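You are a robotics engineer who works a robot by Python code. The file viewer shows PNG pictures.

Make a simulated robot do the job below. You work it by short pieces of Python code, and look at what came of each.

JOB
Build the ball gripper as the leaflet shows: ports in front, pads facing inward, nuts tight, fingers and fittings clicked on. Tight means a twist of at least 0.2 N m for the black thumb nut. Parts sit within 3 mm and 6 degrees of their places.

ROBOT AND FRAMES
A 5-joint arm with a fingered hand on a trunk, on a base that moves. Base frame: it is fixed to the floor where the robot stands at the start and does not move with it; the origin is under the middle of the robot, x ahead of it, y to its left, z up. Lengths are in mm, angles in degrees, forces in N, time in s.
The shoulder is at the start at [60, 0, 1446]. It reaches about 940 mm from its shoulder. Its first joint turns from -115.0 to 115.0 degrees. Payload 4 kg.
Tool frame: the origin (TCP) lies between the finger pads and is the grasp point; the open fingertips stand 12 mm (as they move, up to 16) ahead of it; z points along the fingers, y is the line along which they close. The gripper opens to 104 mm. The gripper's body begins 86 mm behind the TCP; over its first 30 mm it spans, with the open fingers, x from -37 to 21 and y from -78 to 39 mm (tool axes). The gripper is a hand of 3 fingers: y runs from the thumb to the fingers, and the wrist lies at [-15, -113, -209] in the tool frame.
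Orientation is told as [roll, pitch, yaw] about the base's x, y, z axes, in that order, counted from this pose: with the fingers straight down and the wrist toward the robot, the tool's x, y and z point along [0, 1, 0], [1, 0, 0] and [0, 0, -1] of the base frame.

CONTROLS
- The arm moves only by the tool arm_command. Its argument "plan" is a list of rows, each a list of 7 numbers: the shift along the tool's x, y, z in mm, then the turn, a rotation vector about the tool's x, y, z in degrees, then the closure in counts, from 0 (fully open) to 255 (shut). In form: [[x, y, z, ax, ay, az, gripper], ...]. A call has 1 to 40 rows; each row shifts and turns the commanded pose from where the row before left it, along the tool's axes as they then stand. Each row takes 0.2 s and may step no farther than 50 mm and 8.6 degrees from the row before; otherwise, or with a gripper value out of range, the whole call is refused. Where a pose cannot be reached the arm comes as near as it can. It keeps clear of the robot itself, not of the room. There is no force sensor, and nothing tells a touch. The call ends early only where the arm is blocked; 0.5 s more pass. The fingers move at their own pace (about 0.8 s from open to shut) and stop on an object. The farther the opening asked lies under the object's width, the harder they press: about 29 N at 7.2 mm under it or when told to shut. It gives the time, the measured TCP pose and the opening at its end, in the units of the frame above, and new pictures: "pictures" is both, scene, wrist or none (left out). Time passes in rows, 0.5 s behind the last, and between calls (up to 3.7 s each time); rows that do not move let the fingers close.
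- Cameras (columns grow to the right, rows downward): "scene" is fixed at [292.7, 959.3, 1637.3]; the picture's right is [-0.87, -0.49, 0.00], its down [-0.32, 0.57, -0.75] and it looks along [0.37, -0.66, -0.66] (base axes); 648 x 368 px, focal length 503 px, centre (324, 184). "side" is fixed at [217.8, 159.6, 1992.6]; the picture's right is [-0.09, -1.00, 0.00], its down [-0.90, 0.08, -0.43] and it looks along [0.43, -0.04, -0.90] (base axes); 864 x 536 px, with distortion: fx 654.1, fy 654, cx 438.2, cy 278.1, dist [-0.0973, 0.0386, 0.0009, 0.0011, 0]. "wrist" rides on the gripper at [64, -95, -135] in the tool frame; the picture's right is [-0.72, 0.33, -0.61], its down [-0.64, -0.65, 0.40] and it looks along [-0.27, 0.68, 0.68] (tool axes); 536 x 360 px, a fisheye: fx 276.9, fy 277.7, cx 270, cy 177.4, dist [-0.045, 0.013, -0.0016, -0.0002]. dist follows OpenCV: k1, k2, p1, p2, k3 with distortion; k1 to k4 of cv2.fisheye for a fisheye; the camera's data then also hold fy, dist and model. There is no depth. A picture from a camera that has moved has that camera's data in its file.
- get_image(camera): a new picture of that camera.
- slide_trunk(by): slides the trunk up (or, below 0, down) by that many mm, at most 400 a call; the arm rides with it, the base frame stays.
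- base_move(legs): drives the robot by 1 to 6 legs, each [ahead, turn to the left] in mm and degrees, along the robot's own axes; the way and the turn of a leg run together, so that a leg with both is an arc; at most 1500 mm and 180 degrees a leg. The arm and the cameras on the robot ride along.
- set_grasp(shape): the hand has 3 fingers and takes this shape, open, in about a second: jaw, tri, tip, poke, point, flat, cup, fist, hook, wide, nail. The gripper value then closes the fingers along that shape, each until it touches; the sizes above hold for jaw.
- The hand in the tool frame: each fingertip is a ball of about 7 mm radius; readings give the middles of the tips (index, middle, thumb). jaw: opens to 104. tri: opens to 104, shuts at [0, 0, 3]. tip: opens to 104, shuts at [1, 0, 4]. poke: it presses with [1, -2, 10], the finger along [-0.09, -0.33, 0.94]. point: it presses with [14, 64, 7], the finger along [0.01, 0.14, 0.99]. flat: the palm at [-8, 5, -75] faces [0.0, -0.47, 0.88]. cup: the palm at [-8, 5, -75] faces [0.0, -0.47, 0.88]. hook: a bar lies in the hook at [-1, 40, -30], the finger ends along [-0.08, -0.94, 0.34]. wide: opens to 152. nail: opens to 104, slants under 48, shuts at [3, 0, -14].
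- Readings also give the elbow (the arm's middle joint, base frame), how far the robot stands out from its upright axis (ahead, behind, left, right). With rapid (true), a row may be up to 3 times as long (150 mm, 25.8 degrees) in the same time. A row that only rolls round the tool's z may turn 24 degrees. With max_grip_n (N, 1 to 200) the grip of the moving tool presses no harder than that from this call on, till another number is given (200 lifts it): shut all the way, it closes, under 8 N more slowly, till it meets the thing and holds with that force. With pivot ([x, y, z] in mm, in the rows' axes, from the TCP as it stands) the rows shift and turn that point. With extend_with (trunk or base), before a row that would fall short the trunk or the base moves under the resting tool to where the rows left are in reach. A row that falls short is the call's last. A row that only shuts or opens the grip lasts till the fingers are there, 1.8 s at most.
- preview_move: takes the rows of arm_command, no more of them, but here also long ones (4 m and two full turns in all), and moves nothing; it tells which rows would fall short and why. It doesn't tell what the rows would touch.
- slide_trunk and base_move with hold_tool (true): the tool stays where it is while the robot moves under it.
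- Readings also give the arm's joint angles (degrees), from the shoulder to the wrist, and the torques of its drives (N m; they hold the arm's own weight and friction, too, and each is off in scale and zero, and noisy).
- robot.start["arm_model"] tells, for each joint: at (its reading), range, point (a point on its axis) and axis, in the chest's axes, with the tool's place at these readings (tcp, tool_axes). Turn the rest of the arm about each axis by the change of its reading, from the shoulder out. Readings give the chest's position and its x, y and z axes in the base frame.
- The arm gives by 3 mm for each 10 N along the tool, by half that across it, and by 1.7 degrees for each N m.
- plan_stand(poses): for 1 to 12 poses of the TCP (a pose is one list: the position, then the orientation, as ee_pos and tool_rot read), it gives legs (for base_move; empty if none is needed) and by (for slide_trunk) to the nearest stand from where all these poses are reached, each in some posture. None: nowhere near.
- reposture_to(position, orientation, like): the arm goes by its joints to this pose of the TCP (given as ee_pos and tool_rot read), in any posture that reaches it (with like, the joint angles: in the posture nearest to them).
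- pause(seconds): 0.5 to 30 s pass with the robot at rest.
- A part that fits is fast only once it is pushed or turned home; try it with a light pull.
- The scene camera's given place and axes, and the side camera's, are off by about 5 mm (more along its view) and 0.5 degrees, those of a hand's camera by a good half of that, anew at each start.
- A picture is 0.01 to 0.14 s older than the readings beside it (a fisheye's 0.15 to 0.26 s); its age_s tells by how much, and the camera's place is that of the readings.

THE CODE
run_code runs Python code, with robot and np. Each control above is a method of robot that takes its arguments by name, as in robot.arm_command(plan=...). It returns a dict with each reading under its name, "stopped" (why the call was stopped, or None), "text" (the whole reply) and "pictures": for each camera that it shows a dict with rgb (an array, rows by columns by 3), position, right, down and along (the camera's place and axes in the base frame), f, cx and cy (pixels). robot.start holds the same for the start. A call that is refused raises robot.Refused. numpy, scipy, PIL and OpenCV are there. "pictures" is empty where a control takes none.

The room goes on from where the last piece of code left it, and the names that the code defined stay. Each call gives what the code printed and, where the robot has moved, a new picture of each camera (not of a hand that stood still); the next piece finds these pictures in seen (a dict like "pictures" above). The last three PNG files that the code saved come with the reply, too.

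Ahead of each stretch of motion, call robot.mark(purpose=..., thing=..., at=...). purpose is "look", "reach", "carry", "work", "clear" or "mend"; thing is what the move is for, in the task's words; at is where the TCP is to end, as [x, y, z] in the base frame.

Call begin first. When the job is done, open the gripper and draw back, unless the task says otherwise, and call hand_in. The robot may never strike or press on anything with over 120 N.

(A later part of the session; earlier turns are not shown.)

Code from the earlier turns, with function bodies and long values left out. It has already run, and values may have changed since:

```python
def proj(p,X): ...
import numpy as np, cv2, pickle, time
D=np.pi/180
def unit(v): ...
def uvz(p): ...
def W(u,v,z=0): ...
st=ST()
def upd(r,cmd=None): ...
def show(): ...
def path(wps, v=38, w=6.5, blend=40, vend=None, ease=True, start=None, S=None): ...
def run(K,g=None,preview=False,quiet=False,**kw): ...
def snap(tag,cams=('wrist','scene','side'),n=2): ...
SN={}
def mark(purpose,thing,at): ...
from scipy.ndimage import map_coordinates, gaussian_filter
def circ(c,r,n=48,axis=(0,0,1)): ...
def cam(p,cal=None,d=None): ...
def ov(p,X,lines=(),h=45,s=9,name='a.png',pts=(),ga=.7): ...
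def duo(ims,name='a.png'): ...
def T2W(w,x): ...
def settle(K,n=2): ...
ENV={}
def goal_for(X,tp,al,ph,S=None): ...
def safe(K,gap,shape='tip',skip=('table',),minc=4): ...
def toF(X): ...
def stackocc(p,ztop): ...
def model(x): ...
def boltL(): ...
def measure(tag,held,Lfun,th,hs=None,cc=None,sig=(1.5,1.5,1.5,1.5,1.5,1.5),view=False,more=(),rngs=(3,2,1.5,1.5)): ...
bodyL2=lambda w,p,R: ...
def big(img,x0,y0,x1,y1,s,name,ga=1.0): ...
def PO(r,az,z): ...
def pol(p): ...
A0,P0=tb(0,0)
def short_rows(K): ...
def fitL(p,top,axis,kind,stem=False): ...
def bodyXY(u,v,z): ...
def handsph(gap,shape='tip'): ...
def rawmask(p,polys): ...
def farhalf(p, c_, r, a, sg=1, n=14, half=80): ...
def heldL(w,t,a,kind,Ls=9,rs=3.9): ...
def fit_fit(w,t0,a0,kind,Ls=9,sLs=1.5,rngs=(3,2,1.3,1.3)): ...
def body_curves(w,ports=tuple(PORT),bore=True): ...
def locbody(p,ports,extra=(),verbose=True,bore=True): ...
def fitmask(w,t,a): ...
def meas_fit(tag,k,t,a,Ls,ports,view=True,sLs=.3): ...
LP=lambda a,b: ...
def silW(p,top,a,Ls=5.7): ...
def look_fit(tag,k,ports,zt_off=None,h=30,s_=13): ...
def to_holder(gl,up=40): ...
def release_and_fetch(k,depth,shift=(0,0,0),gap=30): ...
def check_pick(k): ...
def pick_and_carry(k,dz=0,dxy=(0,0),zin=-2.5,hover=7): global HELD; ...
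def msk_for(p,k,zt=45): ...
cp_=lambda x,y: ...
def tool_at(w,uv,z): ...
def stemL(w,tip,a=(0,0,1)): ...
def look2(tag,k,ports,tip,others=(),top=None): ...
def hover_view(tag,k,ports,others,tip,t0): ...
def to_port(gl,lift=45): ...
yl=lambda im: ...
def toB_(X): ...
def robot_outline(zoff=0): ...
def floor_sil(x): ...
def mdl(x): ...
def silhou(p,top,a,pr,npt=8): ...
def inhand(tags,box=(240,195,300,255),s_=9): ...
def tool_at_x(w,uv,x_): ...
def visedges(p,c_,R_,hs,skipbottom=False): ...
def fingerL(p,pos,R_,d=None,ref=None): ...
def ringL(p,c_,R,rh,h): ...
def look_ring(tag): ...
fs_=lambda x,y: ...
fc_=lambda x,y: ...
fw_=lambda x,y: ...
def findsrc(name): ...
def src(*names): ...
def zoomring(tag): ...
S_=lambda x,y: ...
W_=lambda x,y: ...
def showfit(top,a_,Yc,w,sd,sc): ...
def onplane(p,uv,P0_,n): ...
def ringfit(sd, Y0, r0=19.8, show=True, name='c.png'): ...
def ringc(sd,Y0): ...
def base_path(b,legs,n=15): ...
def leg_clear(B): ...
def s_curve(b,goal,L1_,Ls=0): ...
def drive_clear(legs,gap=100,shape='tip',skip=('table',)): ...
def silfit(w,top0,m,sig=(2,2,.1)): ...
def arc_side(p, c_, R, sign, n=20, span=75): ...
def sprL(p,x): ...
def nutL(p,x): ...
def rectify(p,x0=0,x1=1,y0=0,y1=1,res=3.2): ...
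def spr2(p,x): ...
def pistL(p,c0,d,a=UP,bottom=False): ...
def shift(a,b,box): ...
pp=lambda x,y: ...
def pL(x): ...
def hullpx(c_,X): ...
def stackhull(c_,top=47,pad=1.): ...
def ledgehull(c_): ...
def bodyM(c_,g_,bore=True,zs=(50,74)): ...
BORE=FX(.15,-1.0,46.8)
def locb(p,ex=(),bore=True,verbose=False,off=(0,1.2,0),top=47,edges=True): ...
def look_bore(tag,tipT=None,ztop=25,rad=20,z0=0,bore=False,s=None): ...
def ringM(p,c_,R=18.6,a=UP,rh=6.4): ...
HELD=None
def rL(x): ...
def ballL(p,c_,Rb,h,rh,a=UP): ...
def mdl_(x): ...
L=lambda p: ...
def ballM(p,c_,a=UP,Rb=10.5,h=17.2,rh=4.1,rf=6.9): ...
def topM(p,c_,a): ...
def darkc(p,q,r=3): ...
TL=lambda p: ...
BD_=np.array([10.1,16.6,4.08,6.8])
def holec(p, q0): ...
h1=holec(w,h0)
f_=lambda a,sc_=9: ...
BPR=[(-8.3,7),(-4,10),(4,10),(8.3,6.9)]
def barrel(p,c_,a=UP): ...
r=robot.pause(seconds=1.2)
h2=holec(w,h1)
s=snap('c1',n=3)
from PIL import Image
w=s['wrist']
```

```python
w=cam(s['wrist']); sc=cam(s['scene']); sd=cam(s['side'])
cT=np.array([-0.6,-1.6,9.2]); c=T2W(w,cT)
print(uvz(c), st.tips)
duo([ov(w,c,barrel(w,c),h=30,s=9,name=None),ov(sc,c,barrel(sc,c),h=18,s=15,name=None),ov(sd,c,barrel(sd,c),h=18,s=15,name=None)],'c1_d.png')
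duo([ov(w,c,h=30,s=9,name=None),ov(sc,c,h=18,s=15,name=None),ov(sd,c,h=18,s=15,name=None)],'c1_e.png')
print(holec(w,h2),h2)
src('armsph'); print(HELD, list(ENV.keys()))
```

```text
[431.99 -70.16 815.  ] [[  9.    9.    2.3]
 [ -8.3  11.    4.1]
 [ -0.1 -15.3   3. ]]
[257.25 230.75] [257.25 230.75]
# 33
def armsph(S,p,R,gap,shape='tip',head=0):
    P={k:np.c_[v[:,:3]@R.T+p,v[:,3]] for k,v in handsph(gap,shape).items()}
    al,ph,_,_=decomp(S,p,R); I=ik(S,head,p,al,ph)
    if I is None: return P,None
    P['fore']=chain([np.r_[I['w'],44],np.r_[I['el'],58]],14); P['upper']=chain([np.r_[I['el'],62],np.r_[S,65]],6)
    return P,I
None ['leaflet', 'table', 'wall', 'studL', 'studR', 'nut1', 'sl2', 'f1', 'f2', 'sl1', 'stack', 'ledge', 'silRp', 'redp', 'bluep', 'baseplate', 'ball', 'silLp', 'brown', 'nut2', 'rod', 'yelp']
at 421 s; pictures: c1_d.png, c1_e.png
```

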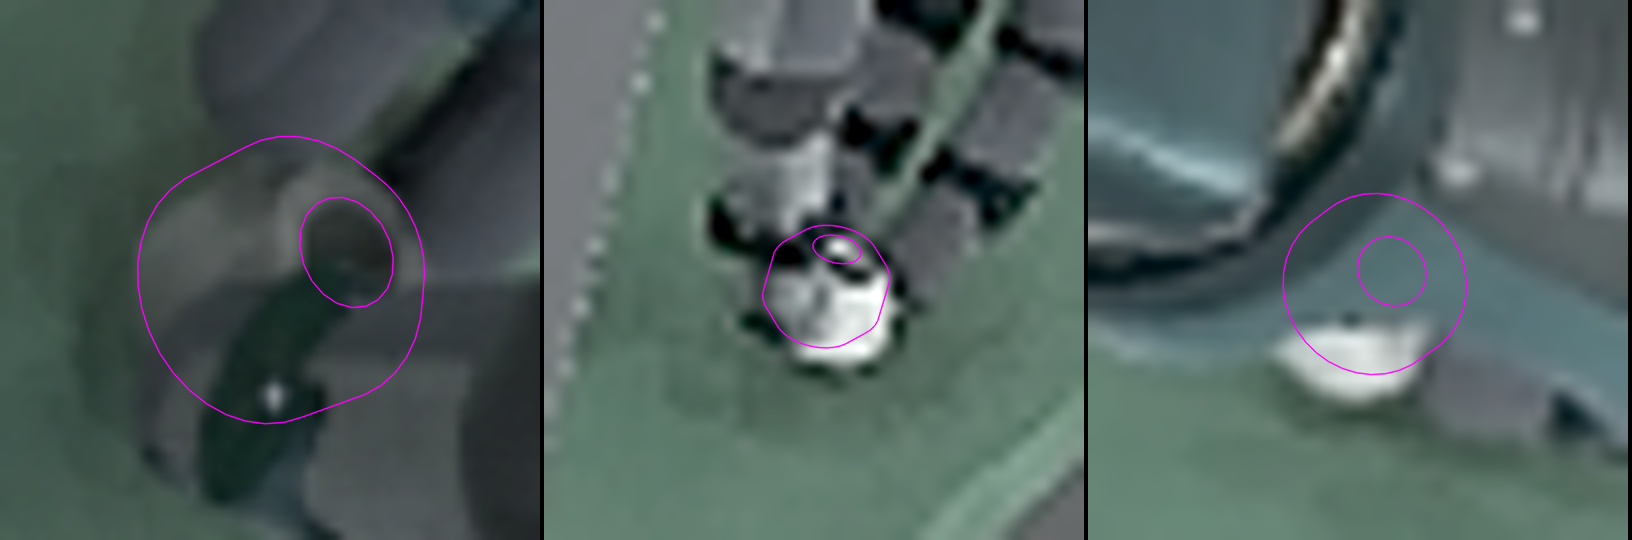

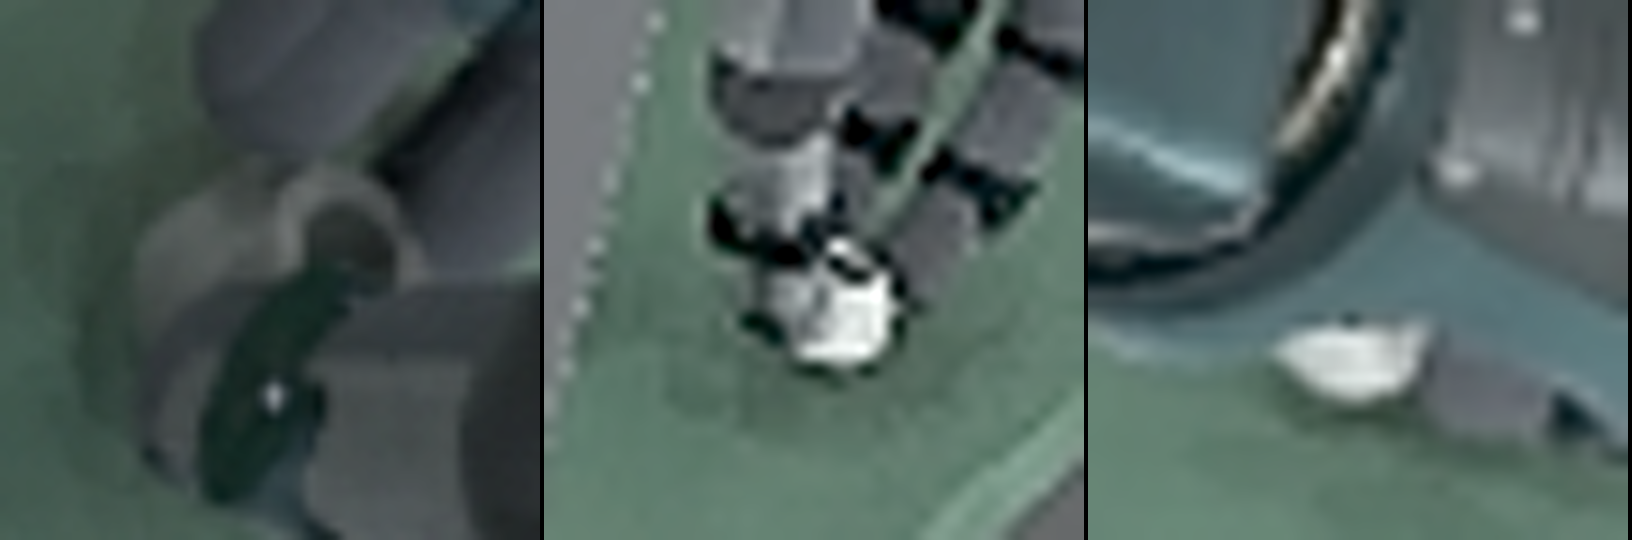

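```python
print(uvz(BORE), {k:(uvz(v[0]).round(1),np.round(v[2],1)) for k,v in ENV.items()})
src('handsph')
ENV.pop('ball',None)
HELD=np.array([[*cT,10.5]])
hov=goal_for(BORE+[0,0,26.3+8.3+9],cT,A0,P0)
print(uvz(hov))
K1=path([(W(440,-55,838),A0,P0),(W(470,30,850),A0,P0)],v=18,w=4,blend=25)
K2=path([(W(490,100,905),A0,P0),(W(515,190,hov[2]+8),A0,P0),(hov+[0,0,3],A0,P0),(hov,A0,P0)],v=22,w=4,blend=30,start=K1[-1])
safe(K1,11,'tri'); safe(K2,11,'tri')
```

```text
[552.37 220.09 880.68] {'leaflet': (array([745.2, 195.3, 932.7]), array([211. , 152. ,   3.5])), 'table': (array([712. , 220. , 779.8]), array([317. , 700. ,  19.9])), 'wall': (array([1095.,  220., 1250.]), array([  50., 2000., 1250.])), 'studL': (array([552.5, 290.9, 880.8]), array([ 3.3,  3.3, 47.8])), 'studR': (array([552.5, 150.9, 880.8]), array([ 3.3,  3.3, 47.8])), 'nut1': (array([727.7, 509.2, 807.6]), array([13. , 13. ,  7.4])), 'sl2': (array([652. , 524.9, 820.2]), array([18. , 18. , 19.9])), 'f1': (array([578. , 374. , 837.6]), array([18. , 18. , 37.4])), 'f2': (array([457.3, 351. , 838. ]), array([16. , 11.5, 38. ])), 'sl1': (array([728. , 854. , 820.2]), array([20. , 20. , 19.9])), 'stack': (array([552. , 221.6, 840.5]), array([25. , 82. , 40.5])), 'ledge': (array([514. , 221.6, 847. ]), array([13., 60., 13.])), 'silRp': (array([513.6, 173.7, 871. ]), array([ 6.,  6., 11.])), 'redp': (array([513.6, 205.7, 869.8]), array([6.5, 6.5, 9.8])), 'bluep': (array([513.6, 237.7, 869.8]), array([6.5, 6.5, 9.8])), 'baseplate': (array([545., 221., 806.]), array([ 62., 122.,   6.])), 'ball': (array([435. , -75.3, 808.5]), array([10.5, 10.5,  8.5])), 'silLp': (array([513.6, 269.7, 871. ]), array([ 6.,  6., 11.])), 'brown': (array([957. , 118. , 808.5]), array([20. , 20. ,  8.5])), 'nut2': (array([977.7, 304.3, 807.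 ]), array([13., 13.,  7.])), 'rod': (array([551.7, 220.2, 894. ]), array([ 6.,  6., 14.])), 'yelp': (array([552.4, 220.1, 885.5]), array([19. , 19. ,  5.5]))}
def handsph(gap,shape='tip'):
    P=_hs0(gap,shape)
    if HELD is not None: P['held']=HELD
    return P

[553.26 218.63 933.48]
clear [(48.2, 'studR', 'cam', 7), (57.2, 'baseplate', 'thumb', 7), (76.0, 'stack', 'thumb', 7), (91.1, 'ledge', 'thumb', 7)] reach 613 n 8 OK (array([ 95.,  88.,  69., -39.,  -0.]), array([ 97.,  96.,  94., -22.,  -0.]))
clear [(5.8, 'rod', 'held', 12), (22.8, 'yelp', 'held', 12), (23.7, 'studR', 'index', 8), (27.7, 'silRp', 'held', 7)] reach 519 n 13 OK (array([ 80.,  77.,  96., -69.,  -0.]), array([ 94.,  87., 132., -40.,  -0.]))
at 421 s; pictures: none, as the robot has not moved
```

```python
mark('carry','white ball onto the rod tip',hov)
run(K1,max_grip_n=2)
r=robot.get_image(camera='wrist'); s=snap('c2',('wrist',),n=1); w=cam(s['wrist']); h3=holec(w,h2); print(h3,h2)
if np.linalg.norm(h3-h2)<1.3 and st.tips[0,1]-st.tips[2,1]>22.5:
    K2=path([(W(490,100,905),A0,P0),(W(515,190,hov[2]+8),A0,P0),(hov+[0,0,3],A0,P0),(hov,A0,P0)],v=22,w=4,blend=30)
    run(settle(K2,1),max_grip_n=2)
    s=snap('c3',n=4); w=cam(s['wrist']); print(holec(w,h2))
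sd=cam(s['side']) if 'side' in s else None
c=T2W(w,cT)
duo([ov(w,c,h=45,s=9,name=None)]+([ov(sd,c,h=36,s=11,name=None)] if sd else []),'c3_a.png')
```

```text
t 423.2 stop=None p [459.7 -92.2 851. ] uvz [467.95  29.1  851.  ] err(uvz) [-2.05 -0.9   1.  ] erot [-0.19  0.21  0.03] gap 9.6
   al,ph,psi,off [  37.2    -0.31 -108.44   -0.02] S [ 482.65  508.36 1442.  ] head -13.6 q [ 94.9  88.   94.  -39.1  -0.4] tq [  0.09 -16.87  -1.65  -0.75   0.02] tips [[9.0, 9.0, 2.3], [-8.3, 11.0, 4.1], [1.1, -15.0, 3.4]]
[255.5 233.5] [257.25 230.75]
at 423 s; pictures: scene, wrist, side, c3_a.png
```

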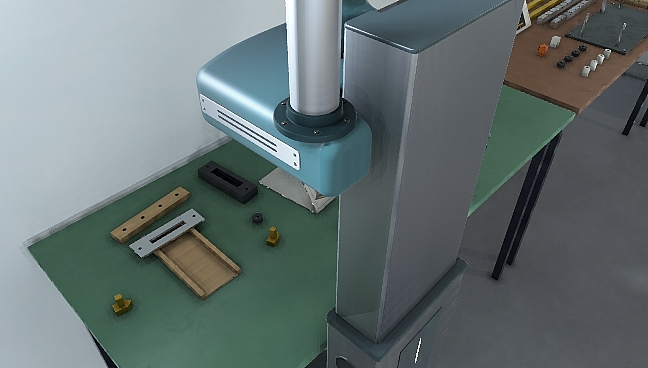

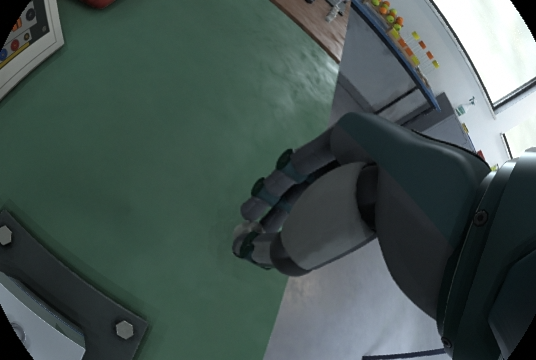

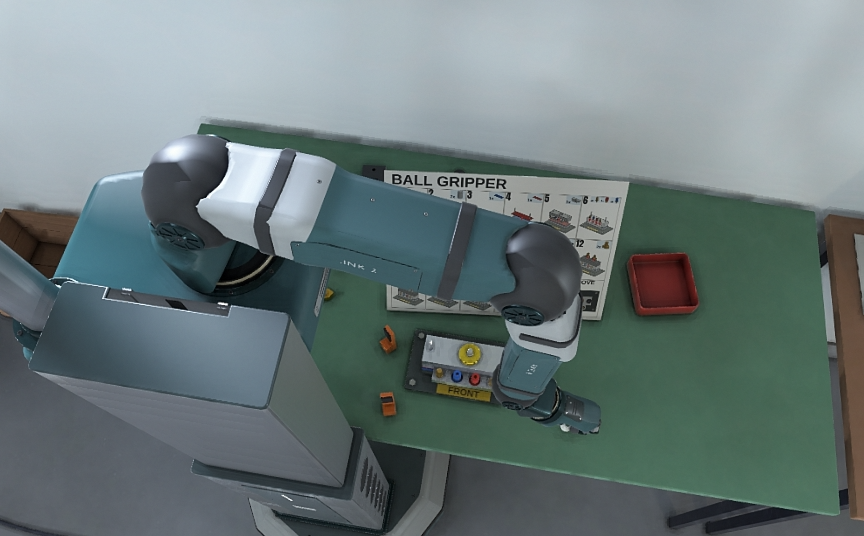

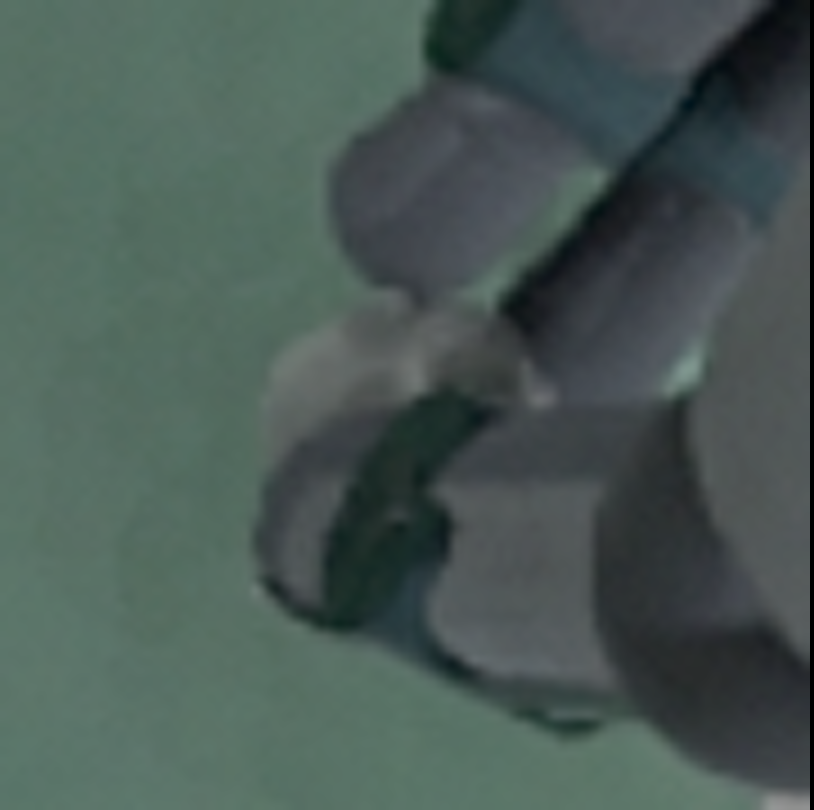

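```python
s=snap('c2b',n=5); w=cam(s['wrist']); sd=cam(s['side']); w0=cam(SN['c1']['wrist'])
c=T2W(w,cT); c0=T2W(w0,cT)
def nrm(p,X,h=26,s_=15):
    q=proj(p,X)[0].round().astype(int); im=np.asarray(p['rgb'],np.float32)[q[1]-h:q[1]+h,q[0]-h:q[0]+h]
    im=cv2.resize(im,None,fx=s_,fy=s_,interpolation=cv2.INTER_CUBIC); lo,hi=np.percentile(im,[.5,99.5]); return (np.clip((im-lo)/(hi-lo),0,1)**.8*255).astype(np.uint8)
duo([nrm(w0,c0),nrm(w,c)],'c2_b.png')
duo([ov(sd,c,barrel(sd,c),h=20,s=15,name=None),ov(sd,c,h=20,s=15,name=None)],'c2_c.png')
print(holec(w,h2),st.tips)
print(robot.start.keys())
```

```text
[255.5 233.5] [[  9.    9.    2.3]
 [ -8.3  11.    4.1]
 [  1.1 -15.    3.4]]
dict_keys(['stopped', 'text', 'clock', 'ee_pos', 'tool_rot', 'finger_gap', 'shape', 'fingertips', 'joint angles', 'joint torques', 'elbow', 'trunk travel left (down, up)', 'robot x, y, heading', 'stands out', 'chest position', 'chest axes', 'pictures', 'arm_model'])
at 423 s; pictures: c2_b.png, c2_c.png
```

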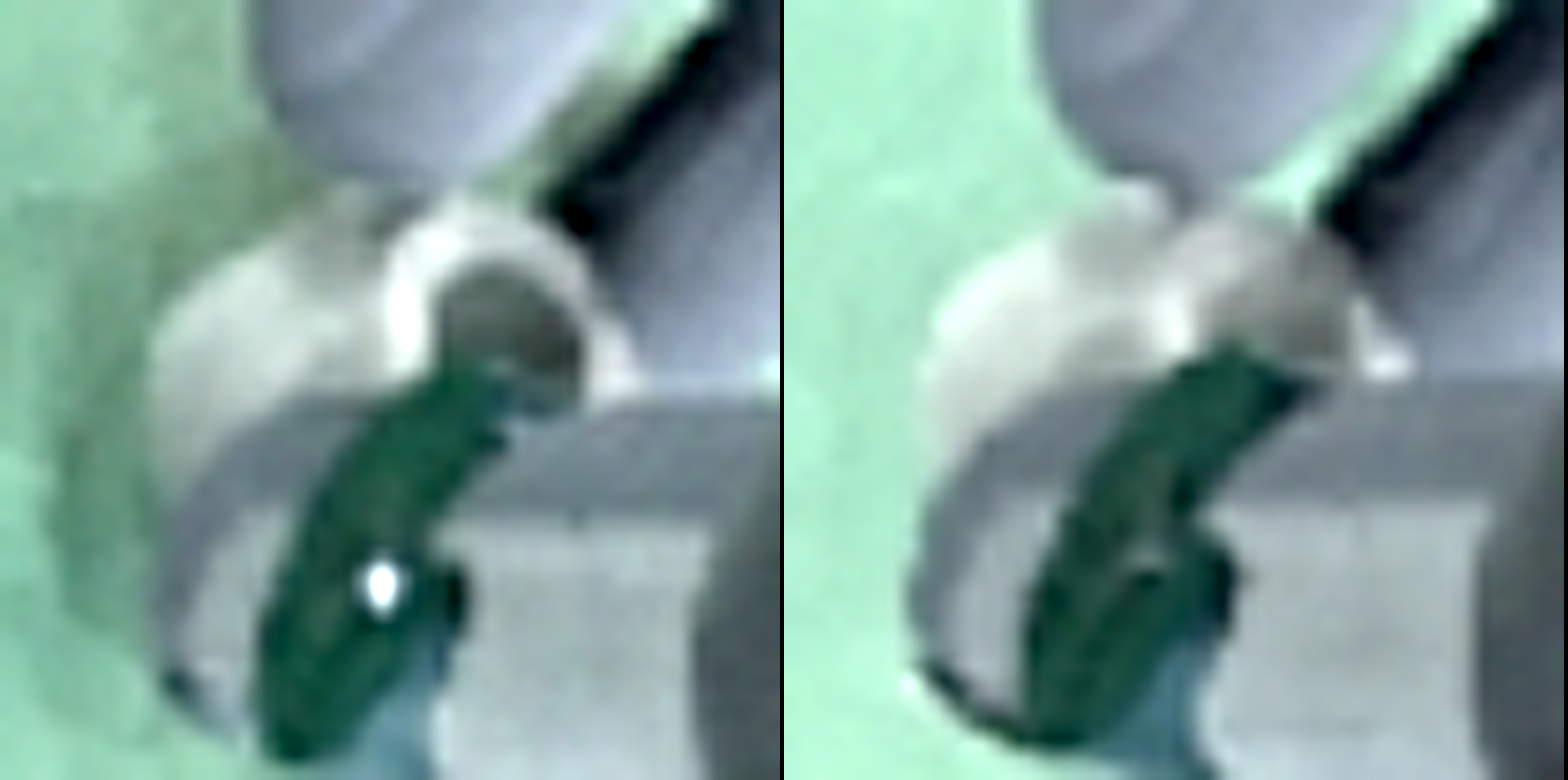

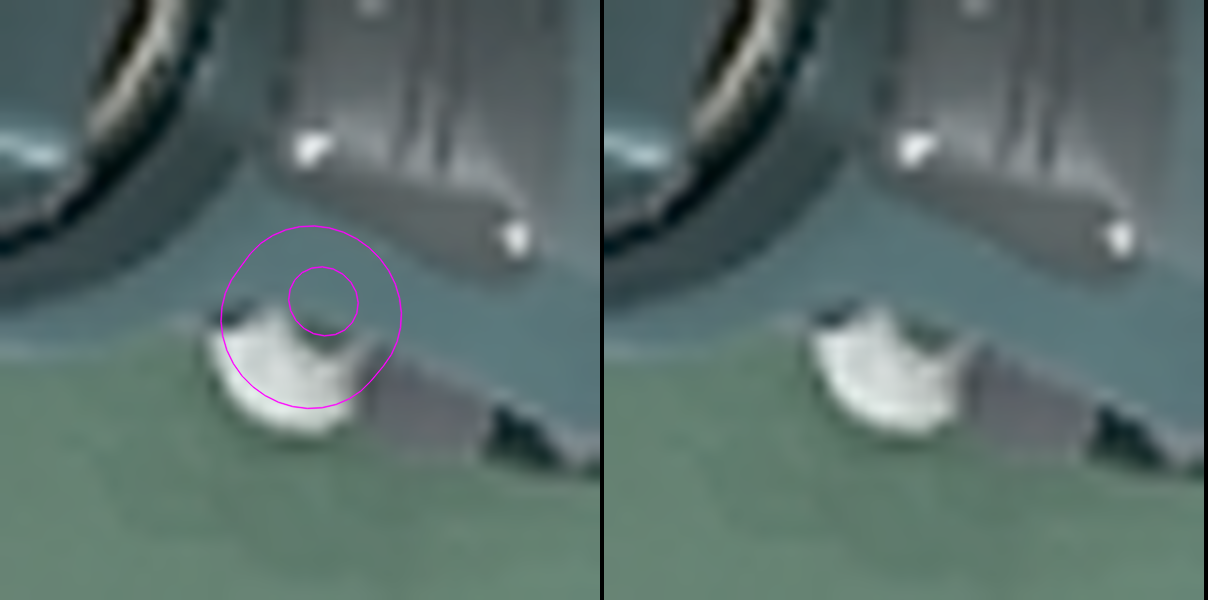

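```python
K2=path([(W(490,100,905),A0,P0),(W(515,190,hov[2]+6),A0,P0),(hov+[0,0,2],A0,P0),(hov,A0,P0)],v=22,w=4,blend=30)
if safe(K2,11,'tri'):
    run(settle(K2,1),max_grip_n=2)
s=snap('c3',n=5); w=cam(s['wrist']); sd=cam(s['side'])
c=T2W(w,cT)
duo([nrm(w,c),nrm(w,c,65,6)],'c3_b.png')
```

```text
clear [(5.8, 'rod', 'held', 12), (22.8, 'yelp', 'held', 12), (23.4, 'studR', 'index', 8), (26.3, 'silRp', 'held', 7)] reach 520 n 13 OK (array([ 80.,  78.,  96., -69.,  -0.]), array([ 94.,  87., 132., -40.,  -0.]))
t 426.2 stop=None p [589.4  70.1 933.7] uvz [551.56 219.3  933.7 ] err(uvz) [-1.7   0.66  0.22] erot [-0.14  0.18 -0.18] gap 9.6
   al,ph,psi,off [ 37.1   -0.14 -94.32  -0.15] S [ 482.82  508.51 1441.99] head -13.6 q [ 80.8  80.3 132.  -69.4  -0.3] tq [ -0.69 -13.47   2.09  -0.57   0.08] tips [[9.0, 9.0, 2.3], [-8.4, 10.4, 4.1], [1.1, -15.0, 3.4]]
at 426 s; pictures: scene, wrist, side, c3_b.png
```

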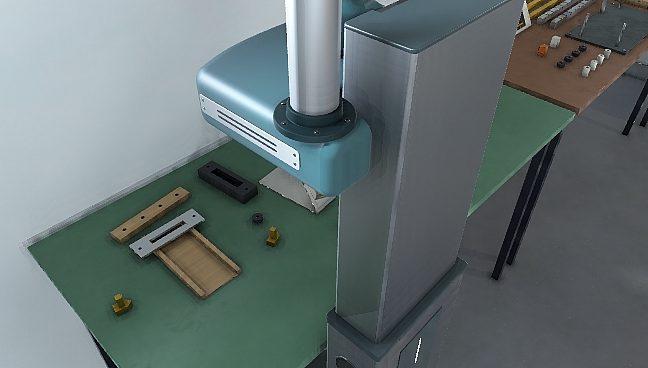

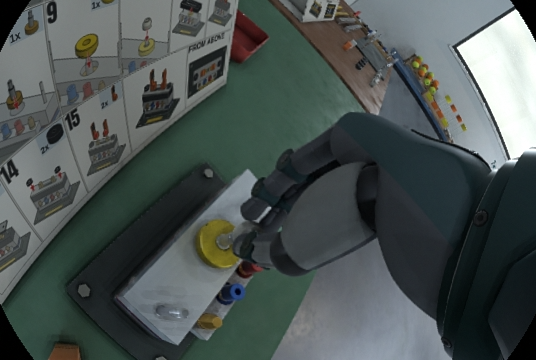

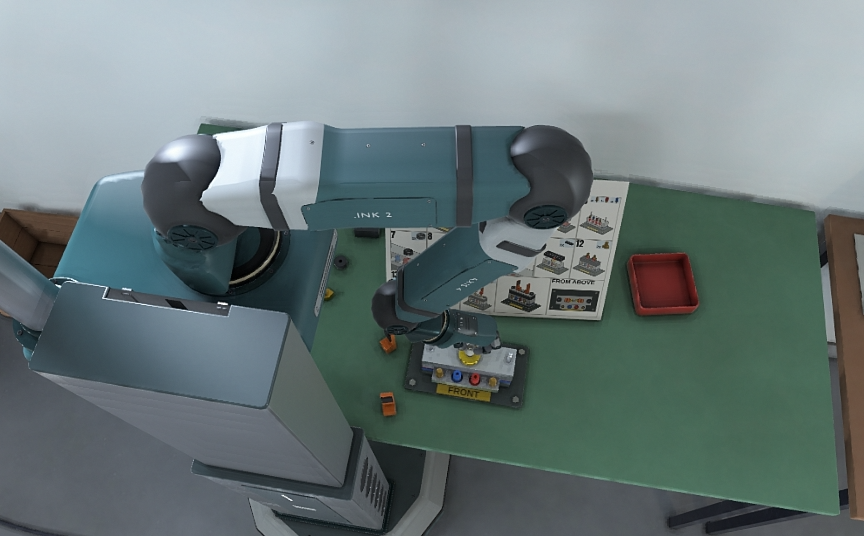

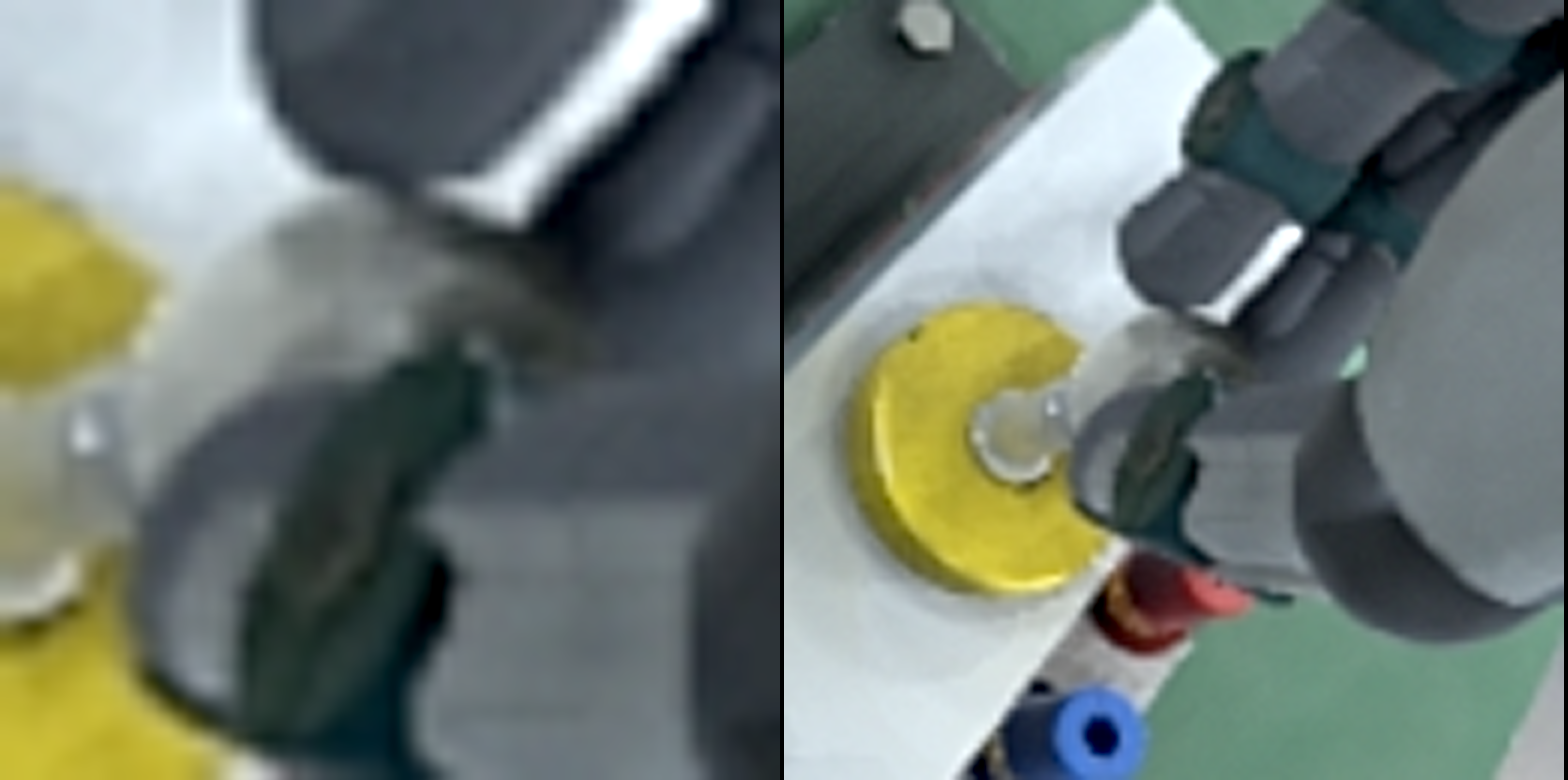

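```python
w,sd=look_bore('c3',cT,ztop=55,rad=21,s=s)
c=T2W(w,cT)
def nrm2(p,X,h=26,s_=15,lines=(),lohi=(.5,99.5),ga=.8):
    q=proj(p,X)[0].round().astype(int); im=np.asarray(p['rgb'],np.float32)[q[1]-h:q[1]+h,q[0]-h:q[0]+h]
    im=cv2.resize(im,None,fx=s_,fy=s_,interpolation=cv2.INTER_CUBIC); lo,hi=np.percentile(im,lohi); im=np.ascontiguousarray((np.clip((im-lo)/(hi-lo),0,1)**ga*255).astype(np.uint8))
    for L in lines:
        qq=(proj(p,L)-(q-h)+.5)*s_-.5; cv2.polylines(im,[np.round(qq*16).astype(np.int32)],False,(255,0,255),1,cv2.LINE_AA,4)
    return im
pinL=[circ(BORE+[0,0,26.3],3.8),circ(BORE+[0,0,11.5],6),circ(BORE+[0,0,9.6],18.5)]
duo([nrm2(w,c,30,13,barrel(w,c)+pinL,(.5,80)),nrm2(w,c,30,13,(),(.5,70))],'c3_c.png')
duo([nrm2(sd,c,22,17,barrel(sd,c)+pinL),nrm2(sd,c,22,17)],'c3_d.png')
```

```text
hand rel bore [-1.84 -1.03 53.55] true-cmd [-2.72  0.43  0.75] tq6 -0.57 ('pt rel bore', array([-2.76,  0.4 , 44.35]))
at 426 s; pictures: c3_c.png, c3_d.png
```

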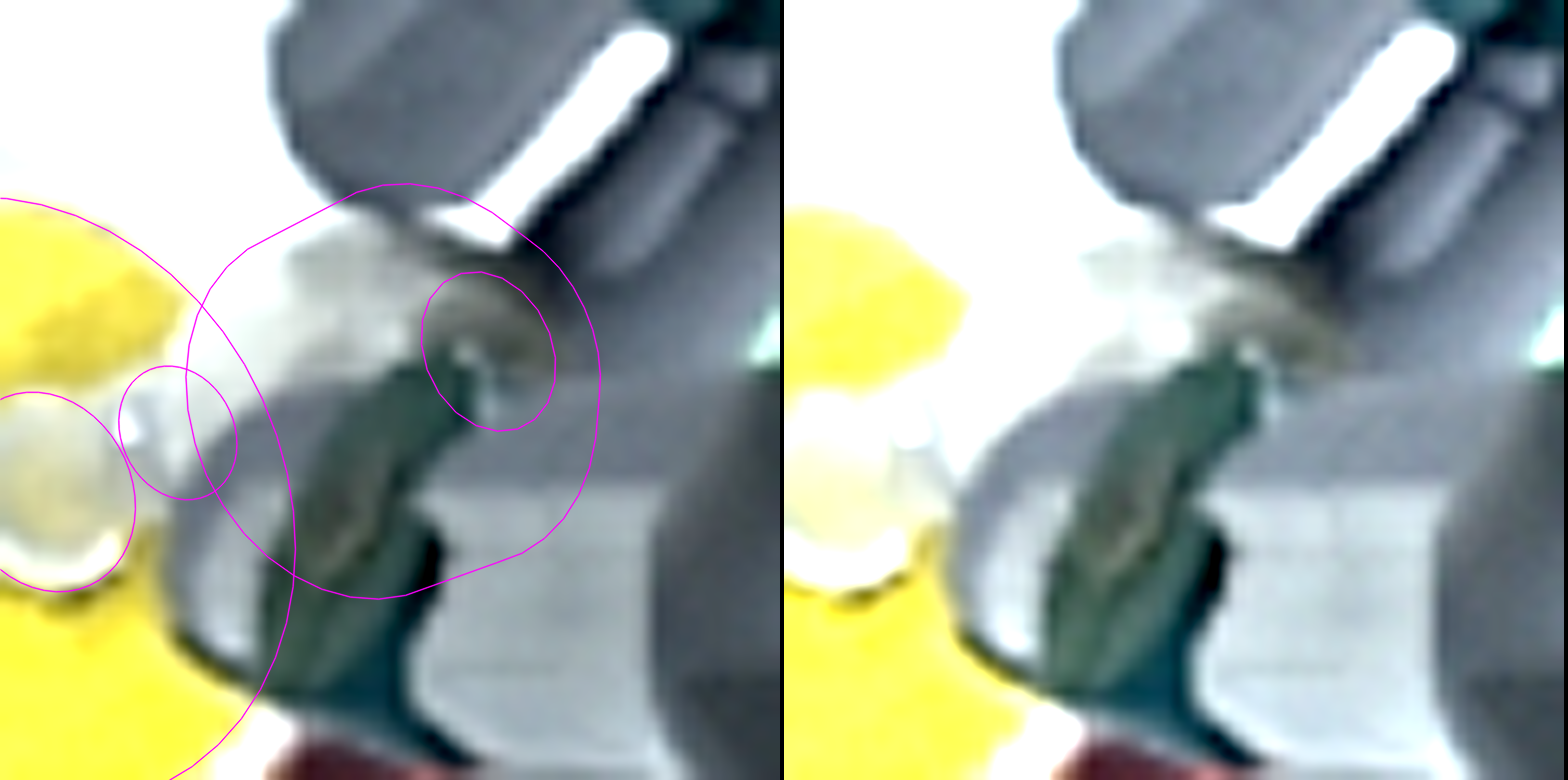

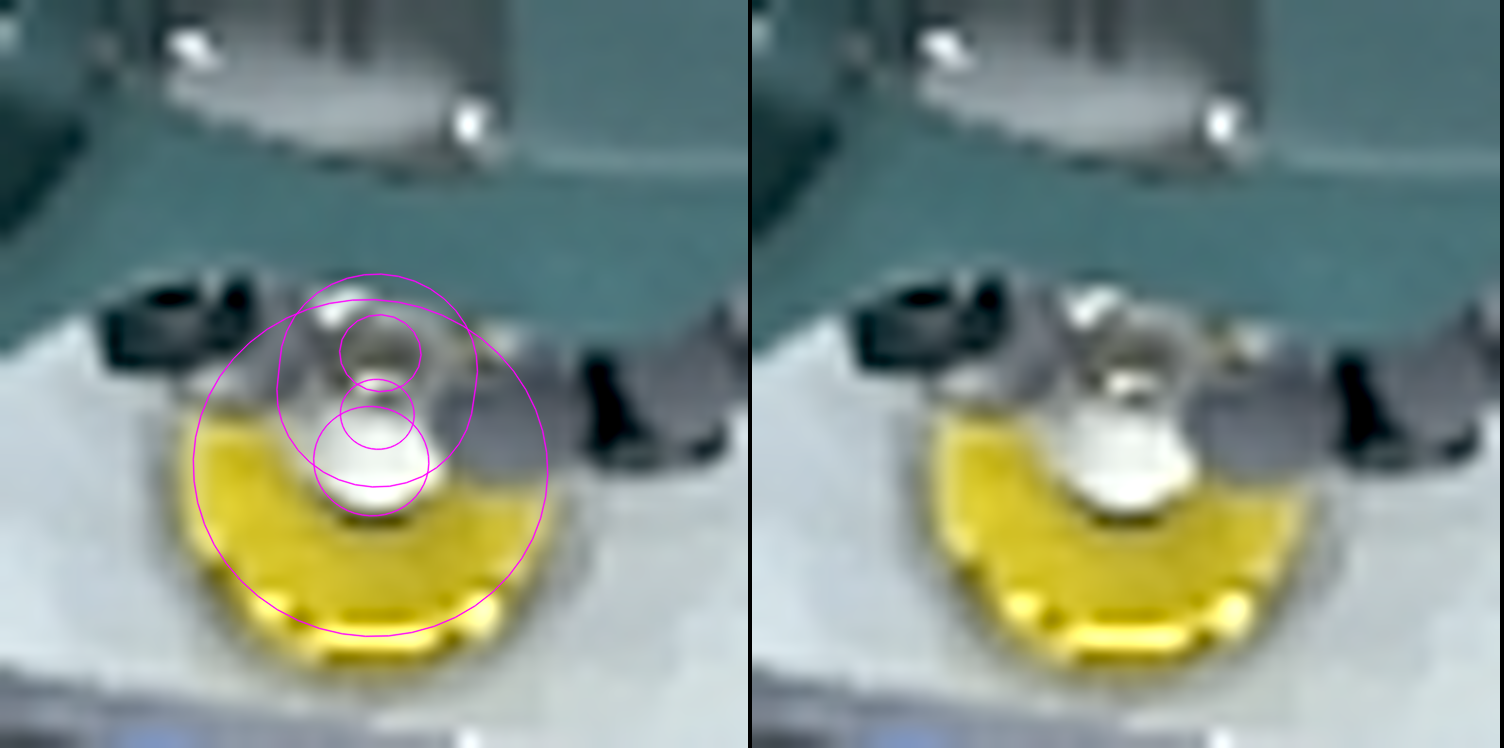

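```python
s=snap('c3x',('wrist','side'),n=20); w,sd=look_bore('c3x',cT,ztop=55,rad=21,s=s)
c=T2W(w,cT)
def gry(p,X,h,s_,lo,hi,lines=(),pts=()):
    q=proj(p,X)[0].round().astype(int); im=np.asarray(p['rgb'],np.float32)[q[1]-h:q[1]+h,q[0]-h:q[0]+h]
    im=cv2.resize(im,None,fx=s_,fy=s_,interpolation=cv2.INTER_LANCZOS4); im=np.ascontiguousarray((np.clip((im-lo)/(hi-lo),0,1)*255).astype(np.uint8))
    for L in lines:
        qq=(proj(p,L)-(q-h)+.5)*s_-.5; cv2.polylines(im,[np.round(qq*16).astype(np.int32)],False,(255,0,255),1,cv2.LINE_AA,4)
    gry.o=q-h; gry.s=s_
    return im
q=proj(w,c)[0].round().astype(int); print(q); np.set_printoptions(linewidth=250)
print(np.asarray(w['rgb']).mean(2)[q[1]-16:q[1]+4,q[0]-20:q[0]+16].round().astype(int))
duo([gry(w,c,22,18,35,110),gry(w,c,22,18,70,200)],'c3_e.png'); print(gry.o)
```

```text
hand rel bore [-1.84 -1.03 53.55] true-cmd [-2.73  0.43  0.75] tq6 -0.57 ('pt rel bore', array([-2.76,  0.41, 44.35]))
[250 234]
[[119 122 125 129 133 134 134 133 132 133 133 134 133 102  67  40  29  31  32  34  36  38  40  41  42  41  52  78 115 130 120  92  55  25  14  16]
 [121 123 125 128 132 132 131 129 129 131 131 131 132 132 101  64  39  33  32  31  32  37  41  45  47  50  79 114 137 134  97  52  20  13  15  21]
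 [120 120 122 127 127 128 126 124 123 127 127 127 128 131 120 103  88  70  54  40  32  37  55  77  99 113 123 132 136 105  62  25  13  18  22  26]
 [110 112 116 121 123 126 125 122 122 124 127 127 121 113 100  87  82  75  65  53  39  38  45  56  68  90 109 122 126  70  32  12  13  18  22  26]
 [102 109 112 115 117 120 121 119 121 122 122 116 101  89  78  70  70  71  67  60  46  42  38  35  32  49  68  85  93  39  14  12  14  17  21  26]
 [ 91 102 108 111 114 116 116 116 119 119 113 100  77  68  66  66  65  66  63  57  50  47  43  37  32  29  28  30  33  19  13  14  14  18  22  29]
 [ 77  87 100 110 113 115 115 116 117 110 101  93  76  68  66  65  65  66  64  60  59  57  50  42  33  30  27  25  23  20  18  16  15  18  24  30]
 [ 68  72  81  93 106 112 114 114 107 102  99  93  81  72  68  66  66  68  65  62  62  61  62  59  50  43  37  32  26  22  21  19  16  20  23  27]
 [ 69  69  71  78  89 104 111 109 103  99  97  94  85  75  71  70  69  71  69  67  66  64  65  63  55  48  44  39  32  26  23  21  18  22  24  25]
 [ 69  69  68  71  88 101 106 102  98  96  94  92  86  80  76  74  72  73  74  73  70  66  59  52  44  43  43  41  39  30  25  22  22  22  26  28]
 [ 69  68  69  75 105 108 102  96  94  92  90  87  83  81  80  78  70  73  74  72  71  60  51  45  42  40  38  37  35  33  30  27  25  25  28  31]
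 [ 68  65  67  82 101 103  99  95  92  90  88  87  85  82  77  72  68  72  75  78  78  61  46  39  37  36  34  32  31  31  31  31  30  31  32  33]
 [ 64  63  74 102 101  98  96  93  91  89  87  86  81  74  68  65  63  69  74  77  77  59  42  33  31  43  39  30  28  27  29  32  32  34  35  34]
 [ 69  72  81 102  98  95  93  91  89  88  86  83  75  66  61  61  61  66  68  68  61  47  35  26  27  46  45  33  28  28  30  32  32  35  36  35]
 [ 81  84  86  92  91  91  91  89  88  88  85  78  67  63  62  61  62  65  62  51  31  26  24  23  25  25  33  40  32  35  36  36  33  36  36  36]
 [ 91  90  90  94  89  86  85  86  85  84  80  69  59  54  52  49  46  47  43  32  26  25  24  23  25  21  30  40  32  33  36  39  41  44  45  45]
 [ 78  80  86  89  85  82  84  85  83  74  63  51  47  45  43  40  37  36  32  28  27  26  26  25  25  20  33  48  41  38  40  42  45  46  46  46]
 [ 77  75  85  85  82  81  81  81  67  57  49  41  41  40  39  38  32  30  28  28  28  26  25  26  24  19  34  54  48  44  44  45  45  45  44  43]
 [ 86  73  81  83  81  79  76  67  49  42  42  41  40  40  40  36  29  28  28  28  27  26  25  24  22  19  32  49  46  44  44  44  44  43  42  42]
 [ 91  71  76  84  81  75  65  45  42  42  42  41  41  41  37  31  28  28  28  28  27  26  24  22  23  29  37  45  44  44  43  43  43  42  42  44]]
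[228 212]
at 426 s; pictures: c3_e.png
```

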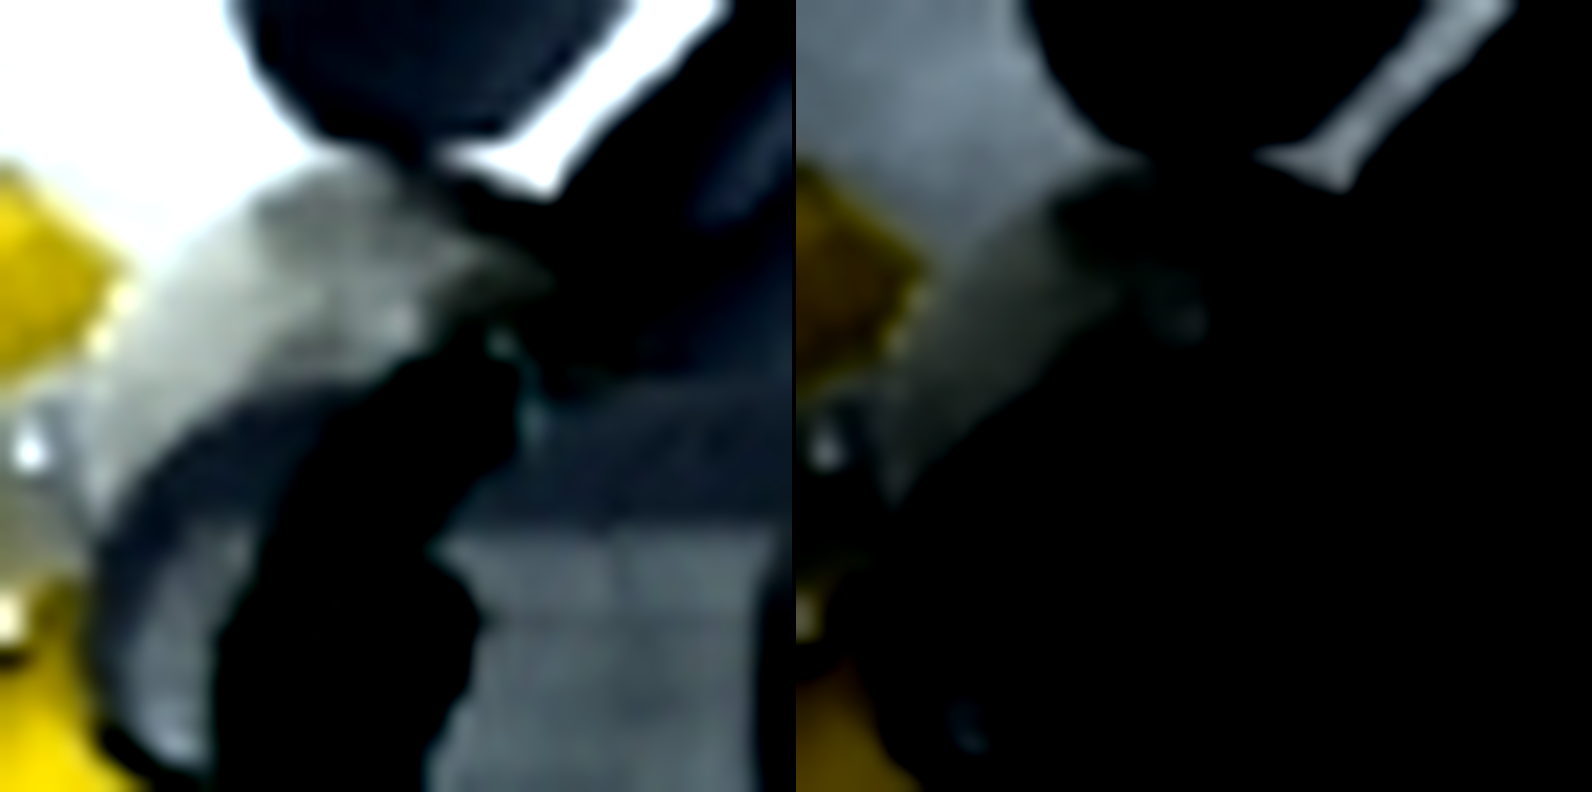

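```python
def lg(p,q,h,s_,lo,hi,lines=(),pts=()):
    q=np.array(q).round().astype(int); im=np.asarray(p['rgb'],np.float32)[q[1]-h:q[1]+h,q[0]-h:q[0]+h]
    im=cv2.resize(im,None,fx=s_,fy=s_,interpolation=cv2.INTER_CUBIC); im=np.ascontiguousarray((np.clip(np.log(np.maximum(im,1)/lo)/np.log(hi/lo),0,1)*255).astype(np.uint8))
    for L in lines:
        qq=(proj(p,L)-(q-h)+.5)*s_-.5; cv2.polylines(im,[np.round(qq*16).astype(np.int32)],False,(255,0,255),1,cv2.LINE_AA,4)
    for P_ in pts:
        qq=(np.array(P_)-(q-h)+.5)*s_-.5; cv2.circle(im,(int(qq[0]),int(qq[1])),2,(0,255,255),-1)
    return im
duo([lg(w0,(249,232),20,13,20,130),lg(cam(SN['c2b']['wrist']),(249,232),20,13,20,130),lg(w,(249,232),20,13,14,140)],'c3_f.png')
qs=proj(sd,c)[0]; print(qs)
duo([lg(sd,qs,14,28,50,255)],'c3_g.png'); print(BPR,BD_)
```

```text
[469.67 347.88]
[(-8.3, 7), (-4, 10), (4, 10), (8.3, 6.9)] [10.1  16.6   4.08  6.8 ]
at 426 s; pictures: c3_f.png, c3_g.png
```

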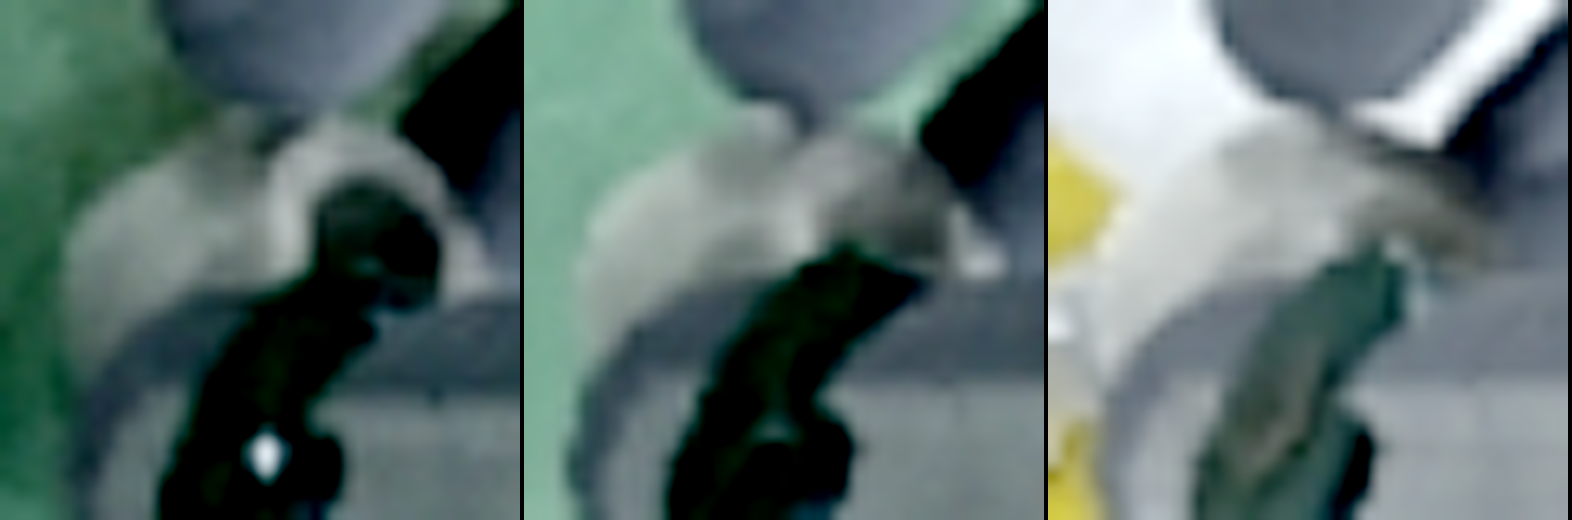

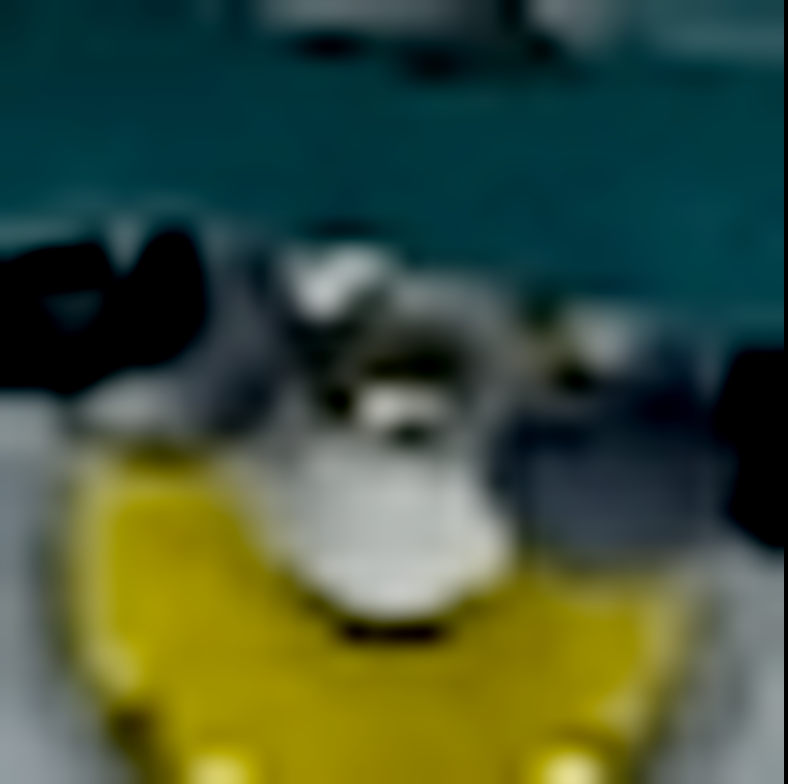

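```python
from scipy.optimize import least_squares
def edge_scan(p,q0,q1,ch=None,n=41,sign=0):
    I=np.asarray(p['rgb'],np.float32); I=I.mean(2) if ch is None else I@np.array(ch,float)
    t=np.linspace(0,1,n); P=np.array(q0)+np.outer(t,np.array(q1,float)-q0); v=map_coordinates(I,[P[:,1],P[:,0]],order=3); d=np.gradient(v)
    d=np.abs(d) if sign==0 else sign*d
    i=np.argmax(d[2:-2])+2; return P[i]
cq=np.array([247.5,236.])
# outline against the body / ring: colour edge (warm ball vs blue body / yellow ring)
O=[]
for a_ in (225,235,245,255): 
    e=np.array([np.cos(a_*D),np.sin(a_*D)]); O.append(edge_scan(w,cq+e*11.5,cq+e*18,(0,0,1)))
for a_ in (200,205,210):
    e=np.array([np.cos(a_*D),np.sin(a_*D)]); O.append(edge_scan(w,cq+e*12,cq+e*18,(1,0,-1)))
for a_ in (178,184,188):
    e=np.array([np.cos(a_*D),np.sin(a_*D)]); O.append(edge_scan(w,cq+e*13,cq+e*17.5,(1,1,0),sign=-1))
for x_ in (254,255.5,257): O.append(edge_scan(w,(x_,225.),(x_+1.5,219.5)))
O=np.array(O)
Hh=np.array([edge_scan(w,(249.5,229.5),(253.5,230.5),sign=-1),edge_scan(w,(251,226.5),(254,229.5),sign=-1),edge_scan(w,(254.5,225.5),(254.8,229),sign=-1)])
print(O.round(1),Hh.round(1))
def prof_d(P,c_,a):
    d=P-c_; z=d@a; r_=np.linalg.norm(d-np.outer(z,a),axis=1); pr=np.array([(0,8.3),(6.9,8.3),(10,4),(10,-4)]); out=[]
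    for rr,zz in zip(r_,z):
        ds=[]
        for i in range(3):
            A,B=pr[i],pr[i+1]; t=np.clip((np.array([rr,zz])-A)@(B-A)/((B-A)@(B-A)),0,1); ds.append(np.linalg.norm(A+t*(B-A)-[rr,zz]))
        out.append(min(ds))
    return np.array(out)
def pd2(Q,P): return np.array([cv2.pointPolygonTest(Q.astype(np.float32).reshape(-1,1,2),(float(x),float(y)),True) for x,y in P])
def mk(x): return T2W(w,x[:3]), w['tR']@unit(np.array([x[3]*D,x[4]*D,-1]))
def res(x):
    c_,a=mk(x); B=barrel(w,c_,a)
    return np.r_[pd2(proj(w,B[0]),O)/.5,pd2(proj(w,circ(c_+a*8.3,4.1,60,axis=a)),Hh)/.6,(prof_d(T2W(w,st.tips),c_,a)-x[5])/.4,(x[5]-6)/1,x[3:5]/8]
f=least_squares(res,[-.7,-1.3,11.2,-4,-4,6],diff_step=None,x_scale=[1,1,1,5,5,1],jac=lambda x:np.stack([(res(x+e)-res(x-e))/(2*e.sum()) for e in np.diag([.1,.1,.1,.7,.7,.1])],1))
print(f.x.round(2),np.sqrt(np.diag(np.linalg.inv(f.jac.T@f.jac))).round(2),f.fun.round(1))
c_,a_=mk(f.x); print('centre rel bore',toF(c_)-toF(BORE),'bottom',toF(c_-a_*8.3)-toF(BORE))
duo([lg(w,(249,232),20,19,14,140,barrel(w,c_,a_)+[circ(c_+a_*8.3,6.8,30,axis=a_)],np.vstack([O,Hh])),lg(sd,qs,14,27,50,255,barrel(sd,c_,a_)+[circ(c_-a_*8.3,4.1,30,axis=a_)]+pinL[2:])],'c3_h.png')
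```

```text
[[237.2 225.7]
 [239.  223.9]
 [241.3 222.6]
 [243.5 221. ]
 [232.4 230.5]
 [233.1 229.3]
 [233.5 227.9]
 [231.9 236.5]
 [231.5 234.9]
 [232.2 233.8]
 [255.1 221. ]
 [256.3 222.1]
 [257.7 222.4]] [[250.8 229.8]
 [251.9 227.4]
 [254.6 226.6]]
[-1.19 -1.67 12.05 -0.33 -2.01  6.11] [0.2  0.32 0.52 1.81 2.7  0.36] [ 2.3  1.3  0.9 -0.2 -0.8 -0.2 -0.7 -0.8 -1.5 -0.1 -0.5  0.  -1.3  1.2  0.3 -0.   2.7 -1.4 -1.3  0.1 -0.  -0.3]
centre rel bore [-3.37  0.36 41.5 ] bottom [-3.31  0.05 33.21]
at 426 s; pictures: c3_h.png
```

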